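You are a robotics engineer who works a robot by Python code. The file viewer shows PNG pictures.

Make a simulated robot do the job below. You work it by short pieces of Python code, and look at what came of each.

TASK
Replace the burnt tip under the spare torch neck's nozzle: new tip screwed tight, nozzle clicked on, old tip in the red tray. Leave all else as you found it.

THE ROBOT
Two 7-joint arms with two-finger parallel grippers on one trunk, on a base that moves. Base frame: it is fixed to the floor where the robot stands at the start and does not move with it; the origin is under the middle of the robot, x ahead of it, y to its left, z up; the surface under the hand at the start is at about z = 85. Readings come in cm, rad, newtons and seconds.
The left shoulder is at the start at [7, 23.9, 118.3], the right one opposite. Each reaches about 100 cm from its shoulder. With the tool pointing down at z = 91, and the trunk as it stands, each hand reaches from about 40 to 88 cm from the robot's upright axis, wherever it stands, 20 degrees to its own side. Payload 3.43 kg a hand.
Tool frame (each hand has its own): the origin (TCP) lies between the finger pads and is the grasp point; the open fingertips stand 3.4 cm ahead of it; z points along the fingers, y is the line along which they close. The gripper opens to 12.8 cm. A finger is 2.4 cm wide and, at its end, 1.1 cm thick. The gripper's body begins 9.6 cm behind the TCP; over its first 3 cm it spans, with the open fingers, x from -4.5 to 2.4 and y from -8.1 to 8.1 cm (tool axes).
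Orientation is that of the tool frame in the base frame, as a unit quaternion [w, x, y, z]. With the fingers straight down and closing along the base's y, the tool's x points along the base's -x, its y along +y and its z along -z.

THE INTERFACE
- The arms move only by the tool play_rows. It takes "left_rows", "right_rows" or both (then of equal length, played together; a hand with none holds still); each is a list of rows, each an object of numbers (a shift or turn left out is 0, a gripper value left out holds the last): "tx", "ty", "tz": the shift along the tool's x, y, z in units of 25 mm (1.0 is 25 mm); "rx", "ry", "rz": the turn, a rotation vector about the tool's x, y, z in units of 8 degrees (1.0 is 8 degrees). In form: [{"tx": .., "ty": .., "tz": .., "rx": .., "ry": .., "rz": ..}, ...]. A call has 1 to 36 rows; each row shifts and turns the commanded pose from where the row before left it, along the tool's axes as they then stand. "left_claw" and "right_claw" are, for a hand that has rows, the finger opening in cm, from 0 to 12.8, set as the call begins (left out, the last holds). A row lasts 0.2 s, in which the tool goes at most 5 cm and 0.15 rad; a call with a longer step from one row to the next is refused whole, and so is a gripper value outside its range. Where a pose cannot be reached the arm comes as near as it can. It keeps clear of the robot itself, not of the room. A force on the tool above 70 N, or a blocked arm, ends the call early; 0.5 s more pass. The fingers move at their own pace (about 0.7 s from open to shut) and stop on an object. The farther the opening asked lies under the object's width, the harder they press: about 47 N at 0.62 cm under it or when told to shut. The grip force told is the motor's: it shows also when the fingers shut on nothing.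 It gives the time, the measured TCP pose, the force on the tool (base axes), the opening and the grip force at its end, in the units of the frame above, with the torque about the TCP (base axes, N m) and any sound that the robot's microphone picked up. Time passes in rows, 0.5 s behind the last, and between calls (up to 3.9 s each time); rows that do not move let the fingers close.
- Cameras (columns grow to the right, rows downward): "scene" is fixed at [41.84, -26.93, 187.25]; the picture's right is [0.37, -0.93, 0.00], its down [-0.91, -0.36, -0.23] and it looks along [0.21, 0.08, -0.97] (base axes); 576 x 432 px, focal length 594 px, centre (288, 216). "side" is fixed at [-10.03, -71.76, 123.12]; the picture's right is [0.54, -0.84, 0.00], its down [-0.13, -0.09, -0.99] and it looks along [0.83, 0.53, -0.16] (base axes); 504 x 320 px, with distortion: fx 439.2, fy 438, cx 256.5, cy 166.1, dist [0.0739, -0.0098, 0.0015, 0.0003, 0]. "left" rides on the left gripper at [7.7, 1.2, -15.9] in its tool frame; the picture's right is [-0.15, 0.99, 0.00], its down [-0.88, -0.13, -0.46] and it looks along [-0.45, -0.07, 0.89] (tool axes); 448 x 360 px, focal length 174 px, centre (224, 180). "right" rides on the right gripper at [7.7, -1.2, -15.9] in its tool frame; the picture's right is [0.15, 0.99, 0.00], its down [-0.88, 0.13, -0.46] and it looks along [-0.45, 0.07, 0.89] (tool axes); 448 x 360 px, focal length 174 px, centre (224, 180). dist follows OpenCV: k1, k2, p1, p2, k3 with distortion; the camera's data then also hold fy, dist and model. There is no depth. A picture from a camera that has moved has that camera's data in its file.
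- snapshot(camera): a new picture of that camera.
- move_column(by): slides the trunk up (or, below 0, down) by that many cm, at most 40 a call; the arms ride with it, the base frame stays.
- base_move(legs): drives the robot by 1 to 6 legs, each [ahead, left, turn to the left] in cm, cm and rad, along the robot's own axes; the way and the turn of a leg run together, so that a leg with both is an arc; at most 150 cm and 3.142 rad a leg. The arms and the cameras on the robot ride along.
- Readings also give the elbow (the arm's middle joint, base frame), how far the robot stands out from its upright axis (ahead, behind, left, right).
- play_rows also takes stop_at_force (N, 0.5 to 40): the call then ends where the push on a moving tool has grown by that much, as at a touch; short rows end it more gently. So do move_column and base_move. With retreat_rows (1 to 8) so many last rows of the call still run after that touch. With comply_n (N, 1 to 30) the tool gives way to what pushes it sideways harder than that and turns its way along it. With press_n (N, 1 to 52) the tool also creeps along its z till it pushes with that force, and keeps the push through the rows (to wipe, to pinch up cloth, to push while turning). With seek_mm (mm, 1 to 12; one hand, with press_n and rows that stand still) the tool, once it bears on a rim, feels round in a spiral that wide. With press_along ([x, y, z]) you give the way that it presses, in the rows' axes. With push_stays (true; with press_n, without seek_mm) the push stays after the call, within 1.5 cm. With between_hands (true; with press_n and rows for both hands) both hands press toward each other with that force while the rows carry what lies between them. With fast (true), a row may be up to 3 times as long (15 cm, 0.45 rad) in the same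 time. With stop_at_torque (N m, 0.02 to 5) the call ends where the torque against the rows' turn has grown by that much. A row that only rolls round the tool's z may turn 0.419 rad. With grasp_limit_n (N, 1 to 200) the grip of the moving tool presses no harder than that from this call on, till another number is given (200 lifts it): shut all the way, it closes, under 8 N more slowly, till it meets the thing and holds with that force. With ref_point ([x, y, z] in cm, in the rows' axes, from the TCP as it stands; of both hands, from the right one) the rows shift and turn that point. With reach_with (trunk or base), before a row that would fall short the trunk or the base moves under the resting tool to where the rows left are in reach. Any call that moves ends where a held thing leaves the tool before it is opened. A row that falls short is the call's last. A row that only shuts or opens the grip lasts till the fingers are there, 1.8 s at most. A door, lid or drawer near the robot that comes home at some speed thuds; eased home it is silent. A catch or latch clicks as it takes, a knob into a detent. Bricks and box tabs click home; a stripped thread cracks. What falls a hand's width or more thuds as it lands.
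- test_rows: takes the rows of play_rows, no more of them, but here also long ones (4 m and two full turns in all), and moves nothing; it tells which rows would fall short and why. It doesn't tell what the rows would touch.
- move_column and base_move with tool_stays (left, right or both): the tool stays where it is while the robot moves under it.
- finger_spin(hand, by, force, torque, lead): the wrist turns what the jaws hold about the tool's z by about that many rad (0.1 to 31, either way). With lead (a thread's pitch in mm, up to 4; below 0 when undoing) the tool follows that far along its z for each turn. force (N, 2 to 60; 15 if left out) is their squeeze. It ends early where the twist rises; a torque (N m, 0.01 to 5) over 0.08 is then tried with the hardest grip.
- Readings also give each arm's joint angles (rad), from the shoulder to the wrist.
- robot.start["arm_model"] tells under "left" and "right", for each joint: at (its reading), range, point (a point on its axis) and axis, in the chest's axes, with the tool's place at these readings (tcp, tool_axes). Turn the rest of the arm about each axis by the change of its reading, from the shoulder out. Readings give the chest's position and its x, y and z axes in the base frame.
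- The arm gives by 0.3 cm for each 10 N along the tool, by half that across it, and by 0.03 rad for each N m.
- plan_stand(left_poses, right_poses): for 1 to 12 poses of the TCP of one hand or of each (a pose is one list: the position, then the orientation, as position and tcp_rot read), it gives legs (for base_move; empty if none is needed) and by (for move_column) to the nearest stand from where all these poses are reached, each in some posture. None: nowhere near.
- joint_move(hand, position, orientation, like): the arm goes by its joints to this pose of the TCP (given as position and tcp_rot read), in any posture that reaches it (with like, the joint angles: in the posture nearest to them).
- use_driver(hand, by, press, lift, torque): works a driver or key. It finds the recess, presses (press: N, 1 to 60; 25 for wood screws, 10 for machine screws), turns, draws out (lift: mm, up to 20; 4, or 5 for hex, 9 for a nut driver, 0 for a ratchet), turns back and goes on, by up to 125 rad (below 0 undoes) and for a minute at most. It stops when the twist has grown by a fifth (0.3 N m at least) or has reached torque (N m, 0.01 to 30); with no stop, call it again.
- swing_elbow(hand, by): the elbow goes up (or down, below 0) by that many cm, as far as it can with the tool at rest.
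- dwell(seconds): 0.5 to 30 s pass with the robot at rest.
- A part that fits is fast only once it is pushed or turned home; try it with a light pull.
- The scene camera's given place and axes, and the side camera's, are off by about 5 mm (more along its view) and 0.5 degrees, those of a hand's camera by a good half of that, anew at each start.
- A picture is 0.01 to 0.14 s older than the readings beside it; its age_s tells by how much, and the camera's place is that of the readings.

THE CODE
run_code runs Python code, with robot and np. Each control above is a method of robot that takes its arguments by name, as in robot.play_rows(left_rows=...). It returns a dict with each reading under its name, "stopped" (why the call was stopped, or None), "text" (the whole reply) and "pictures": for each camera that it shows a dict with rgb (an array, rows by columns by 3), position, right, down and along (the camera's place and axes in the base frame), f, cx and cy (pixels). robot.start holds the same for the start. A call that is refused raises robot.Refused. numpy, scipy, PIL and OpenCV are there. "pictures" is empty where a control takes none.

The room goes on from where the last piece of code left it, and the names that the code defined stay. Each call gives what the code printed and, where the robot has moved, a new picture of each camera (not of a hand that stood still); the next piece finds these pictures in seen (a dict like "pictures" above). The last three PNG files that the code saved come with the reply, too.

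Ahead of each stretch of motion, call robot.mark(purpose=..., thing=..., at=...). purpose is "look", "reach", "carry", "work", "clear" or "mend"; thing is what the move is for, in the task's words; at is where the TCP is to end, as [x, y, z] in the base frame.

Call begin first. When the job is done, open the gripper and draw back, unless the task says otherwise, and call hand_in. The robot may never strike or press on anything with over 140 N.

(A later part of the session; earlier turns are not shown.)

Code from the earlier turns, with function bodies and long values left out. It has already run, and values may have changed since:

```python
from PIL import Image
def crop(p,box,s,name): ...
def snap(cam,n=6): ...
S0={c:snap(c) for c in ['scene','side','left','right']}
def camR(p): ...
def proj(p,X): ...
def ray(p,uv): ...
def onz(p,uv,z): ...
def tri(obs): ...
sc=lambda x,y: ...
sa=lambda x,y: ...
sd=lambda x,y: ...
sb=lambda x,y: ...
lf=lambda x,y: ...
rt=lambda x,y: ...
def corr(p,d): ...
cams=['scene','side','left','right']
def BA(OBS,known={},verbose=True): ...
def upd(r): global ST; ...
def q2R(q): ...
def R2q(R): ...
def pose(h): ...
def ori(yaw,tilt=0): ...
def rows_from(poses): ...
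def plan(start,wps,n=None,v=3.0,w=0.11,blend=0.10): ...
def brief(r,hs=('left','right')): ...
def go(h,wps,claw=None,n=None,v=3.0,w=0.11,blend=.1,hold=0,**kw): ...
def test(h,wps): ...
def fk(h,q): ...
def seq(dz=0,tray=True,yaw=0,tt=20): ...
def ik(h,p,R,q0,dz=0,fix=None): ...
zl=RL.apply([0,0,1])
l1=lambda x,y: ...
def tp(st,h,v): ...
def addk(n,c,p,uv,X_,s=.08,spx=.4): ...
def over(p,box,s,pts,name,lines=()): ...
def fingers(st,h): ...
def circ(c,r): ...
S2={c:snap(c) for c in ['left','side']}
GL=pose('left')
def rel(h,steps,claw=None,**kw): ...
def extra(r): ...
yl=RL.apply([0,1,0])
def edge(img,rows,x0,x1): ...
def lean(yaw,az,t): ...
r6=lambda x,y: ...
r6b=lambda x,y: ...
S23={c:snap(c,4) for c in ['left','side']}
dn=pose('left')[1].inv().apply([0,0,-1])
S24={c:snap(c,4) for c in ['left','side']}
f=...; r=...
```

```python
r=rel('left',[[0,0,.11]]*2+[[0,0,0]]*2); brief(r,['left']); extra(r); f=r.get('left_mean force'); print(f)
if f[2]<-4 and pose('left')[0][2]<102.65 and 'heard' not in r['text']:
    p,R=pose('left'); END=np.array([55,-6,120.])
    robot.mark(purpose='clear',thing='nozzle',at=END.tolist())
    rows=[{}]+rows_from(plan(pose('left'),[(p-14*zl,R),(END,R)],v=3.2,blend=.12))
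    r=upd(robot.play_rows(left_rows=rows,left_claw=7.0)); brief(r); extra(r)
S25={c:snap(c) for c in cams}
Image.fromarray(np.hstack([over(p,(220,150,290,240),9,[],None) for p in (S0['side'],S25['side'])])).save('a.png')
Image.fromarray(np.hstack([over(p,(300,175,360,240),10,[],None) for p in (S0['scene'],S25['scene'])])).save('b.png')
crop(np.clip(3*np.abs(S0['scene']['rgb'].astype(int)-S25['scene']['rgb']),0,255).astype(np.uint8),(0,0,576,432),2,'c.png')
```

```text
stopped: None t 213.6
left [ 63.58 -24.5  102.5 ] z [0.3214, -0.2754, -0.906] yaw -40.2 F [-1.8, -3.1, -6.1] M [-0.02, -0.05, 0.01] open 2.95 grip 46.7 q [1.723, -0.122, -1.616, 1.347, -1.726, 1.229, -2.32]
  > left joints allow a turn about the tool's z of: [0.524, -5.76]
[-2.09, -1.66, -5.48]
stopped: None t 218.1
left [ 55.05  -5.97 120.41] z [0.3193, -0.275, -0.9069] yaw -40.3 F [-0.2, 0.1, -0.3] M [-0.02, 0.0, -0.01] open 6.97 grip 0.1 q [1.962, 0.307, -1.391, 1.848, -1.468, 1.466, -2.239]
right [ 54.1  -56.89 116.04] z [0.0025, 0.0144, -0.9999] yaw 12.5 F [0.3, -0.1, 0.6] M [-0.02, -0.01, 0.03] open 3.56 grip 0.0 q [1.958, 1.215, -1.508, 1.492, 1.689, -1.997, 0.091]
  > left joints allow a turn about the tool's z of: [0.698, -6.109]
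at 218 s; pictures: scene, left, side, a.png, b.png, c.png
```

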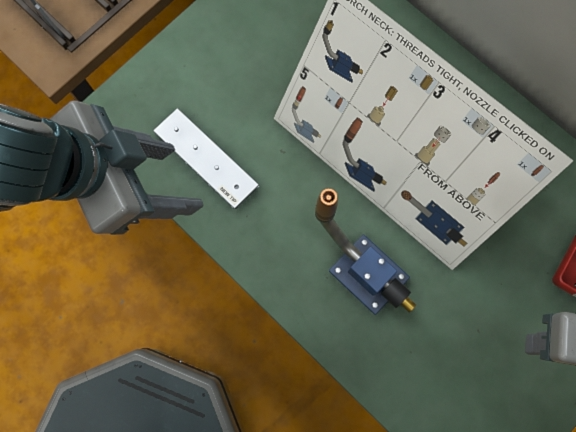

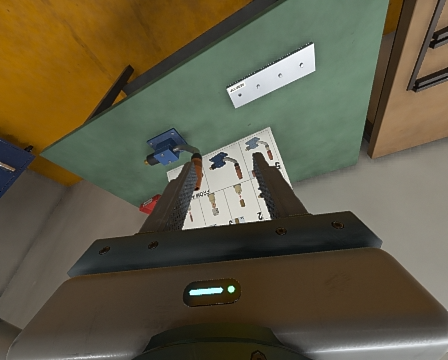

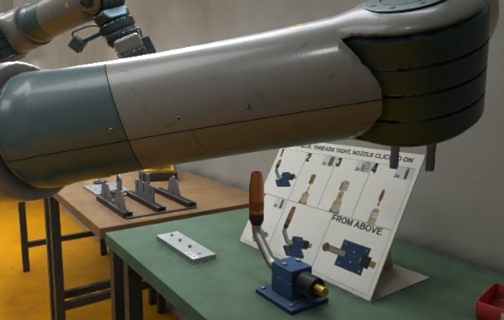

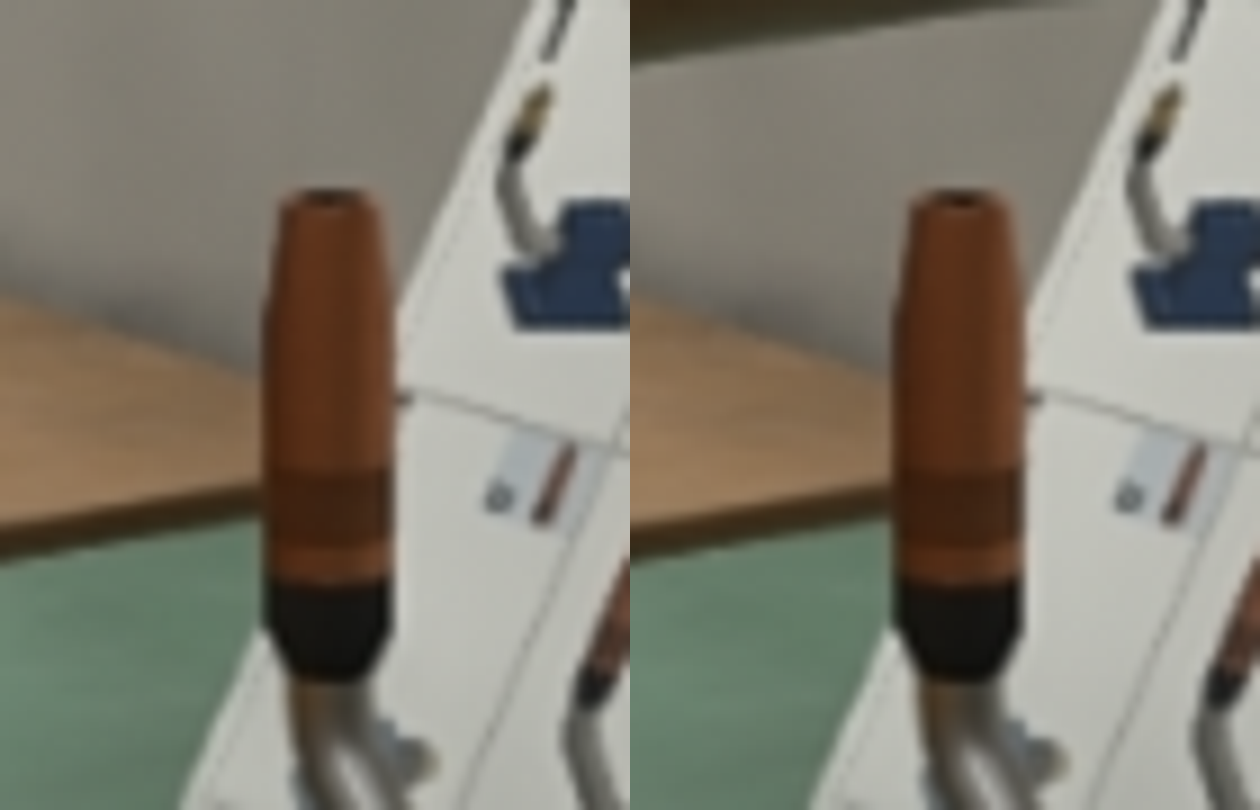

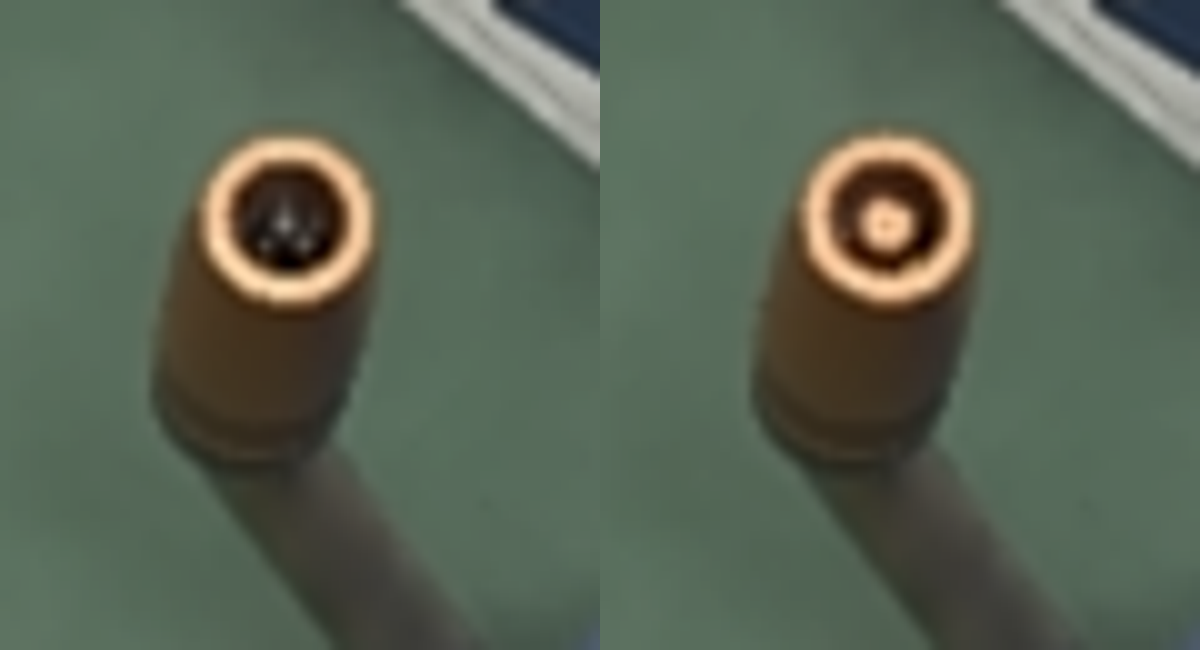

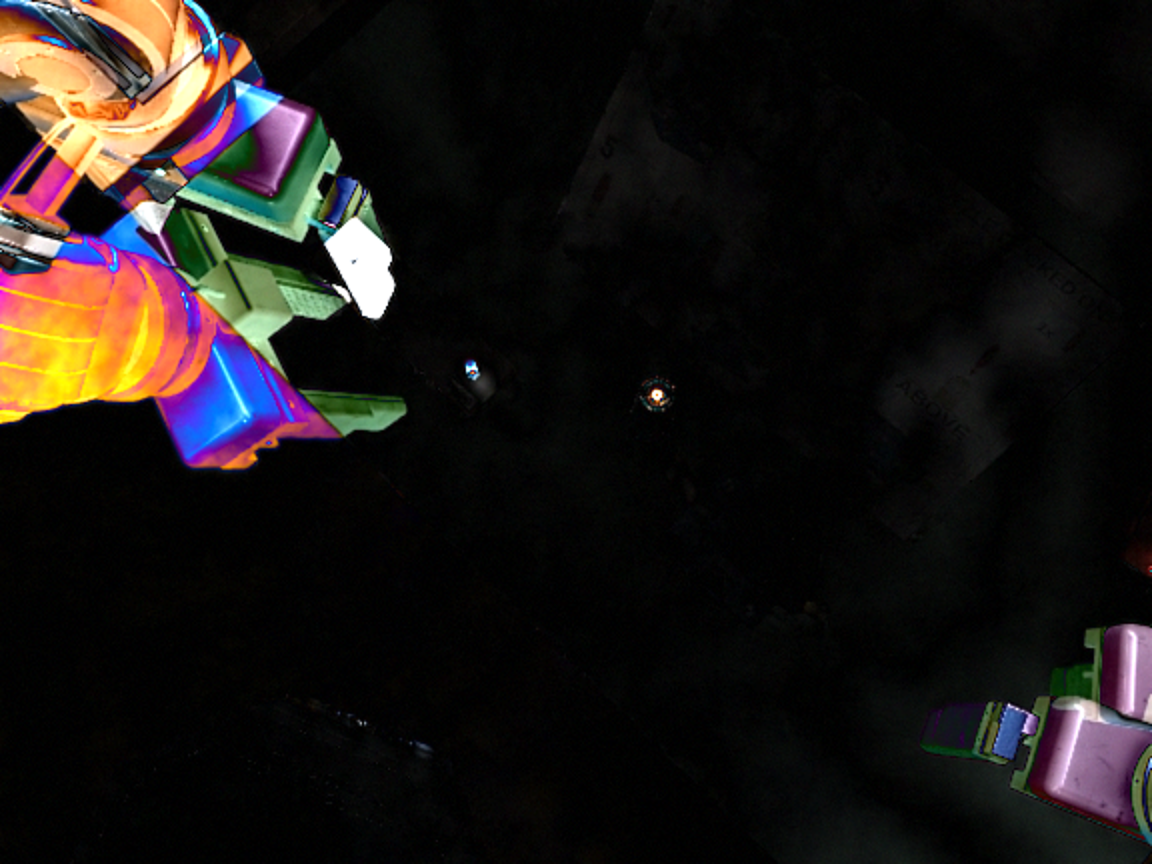

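Request:
hand_in()

```text
Handed in.
```

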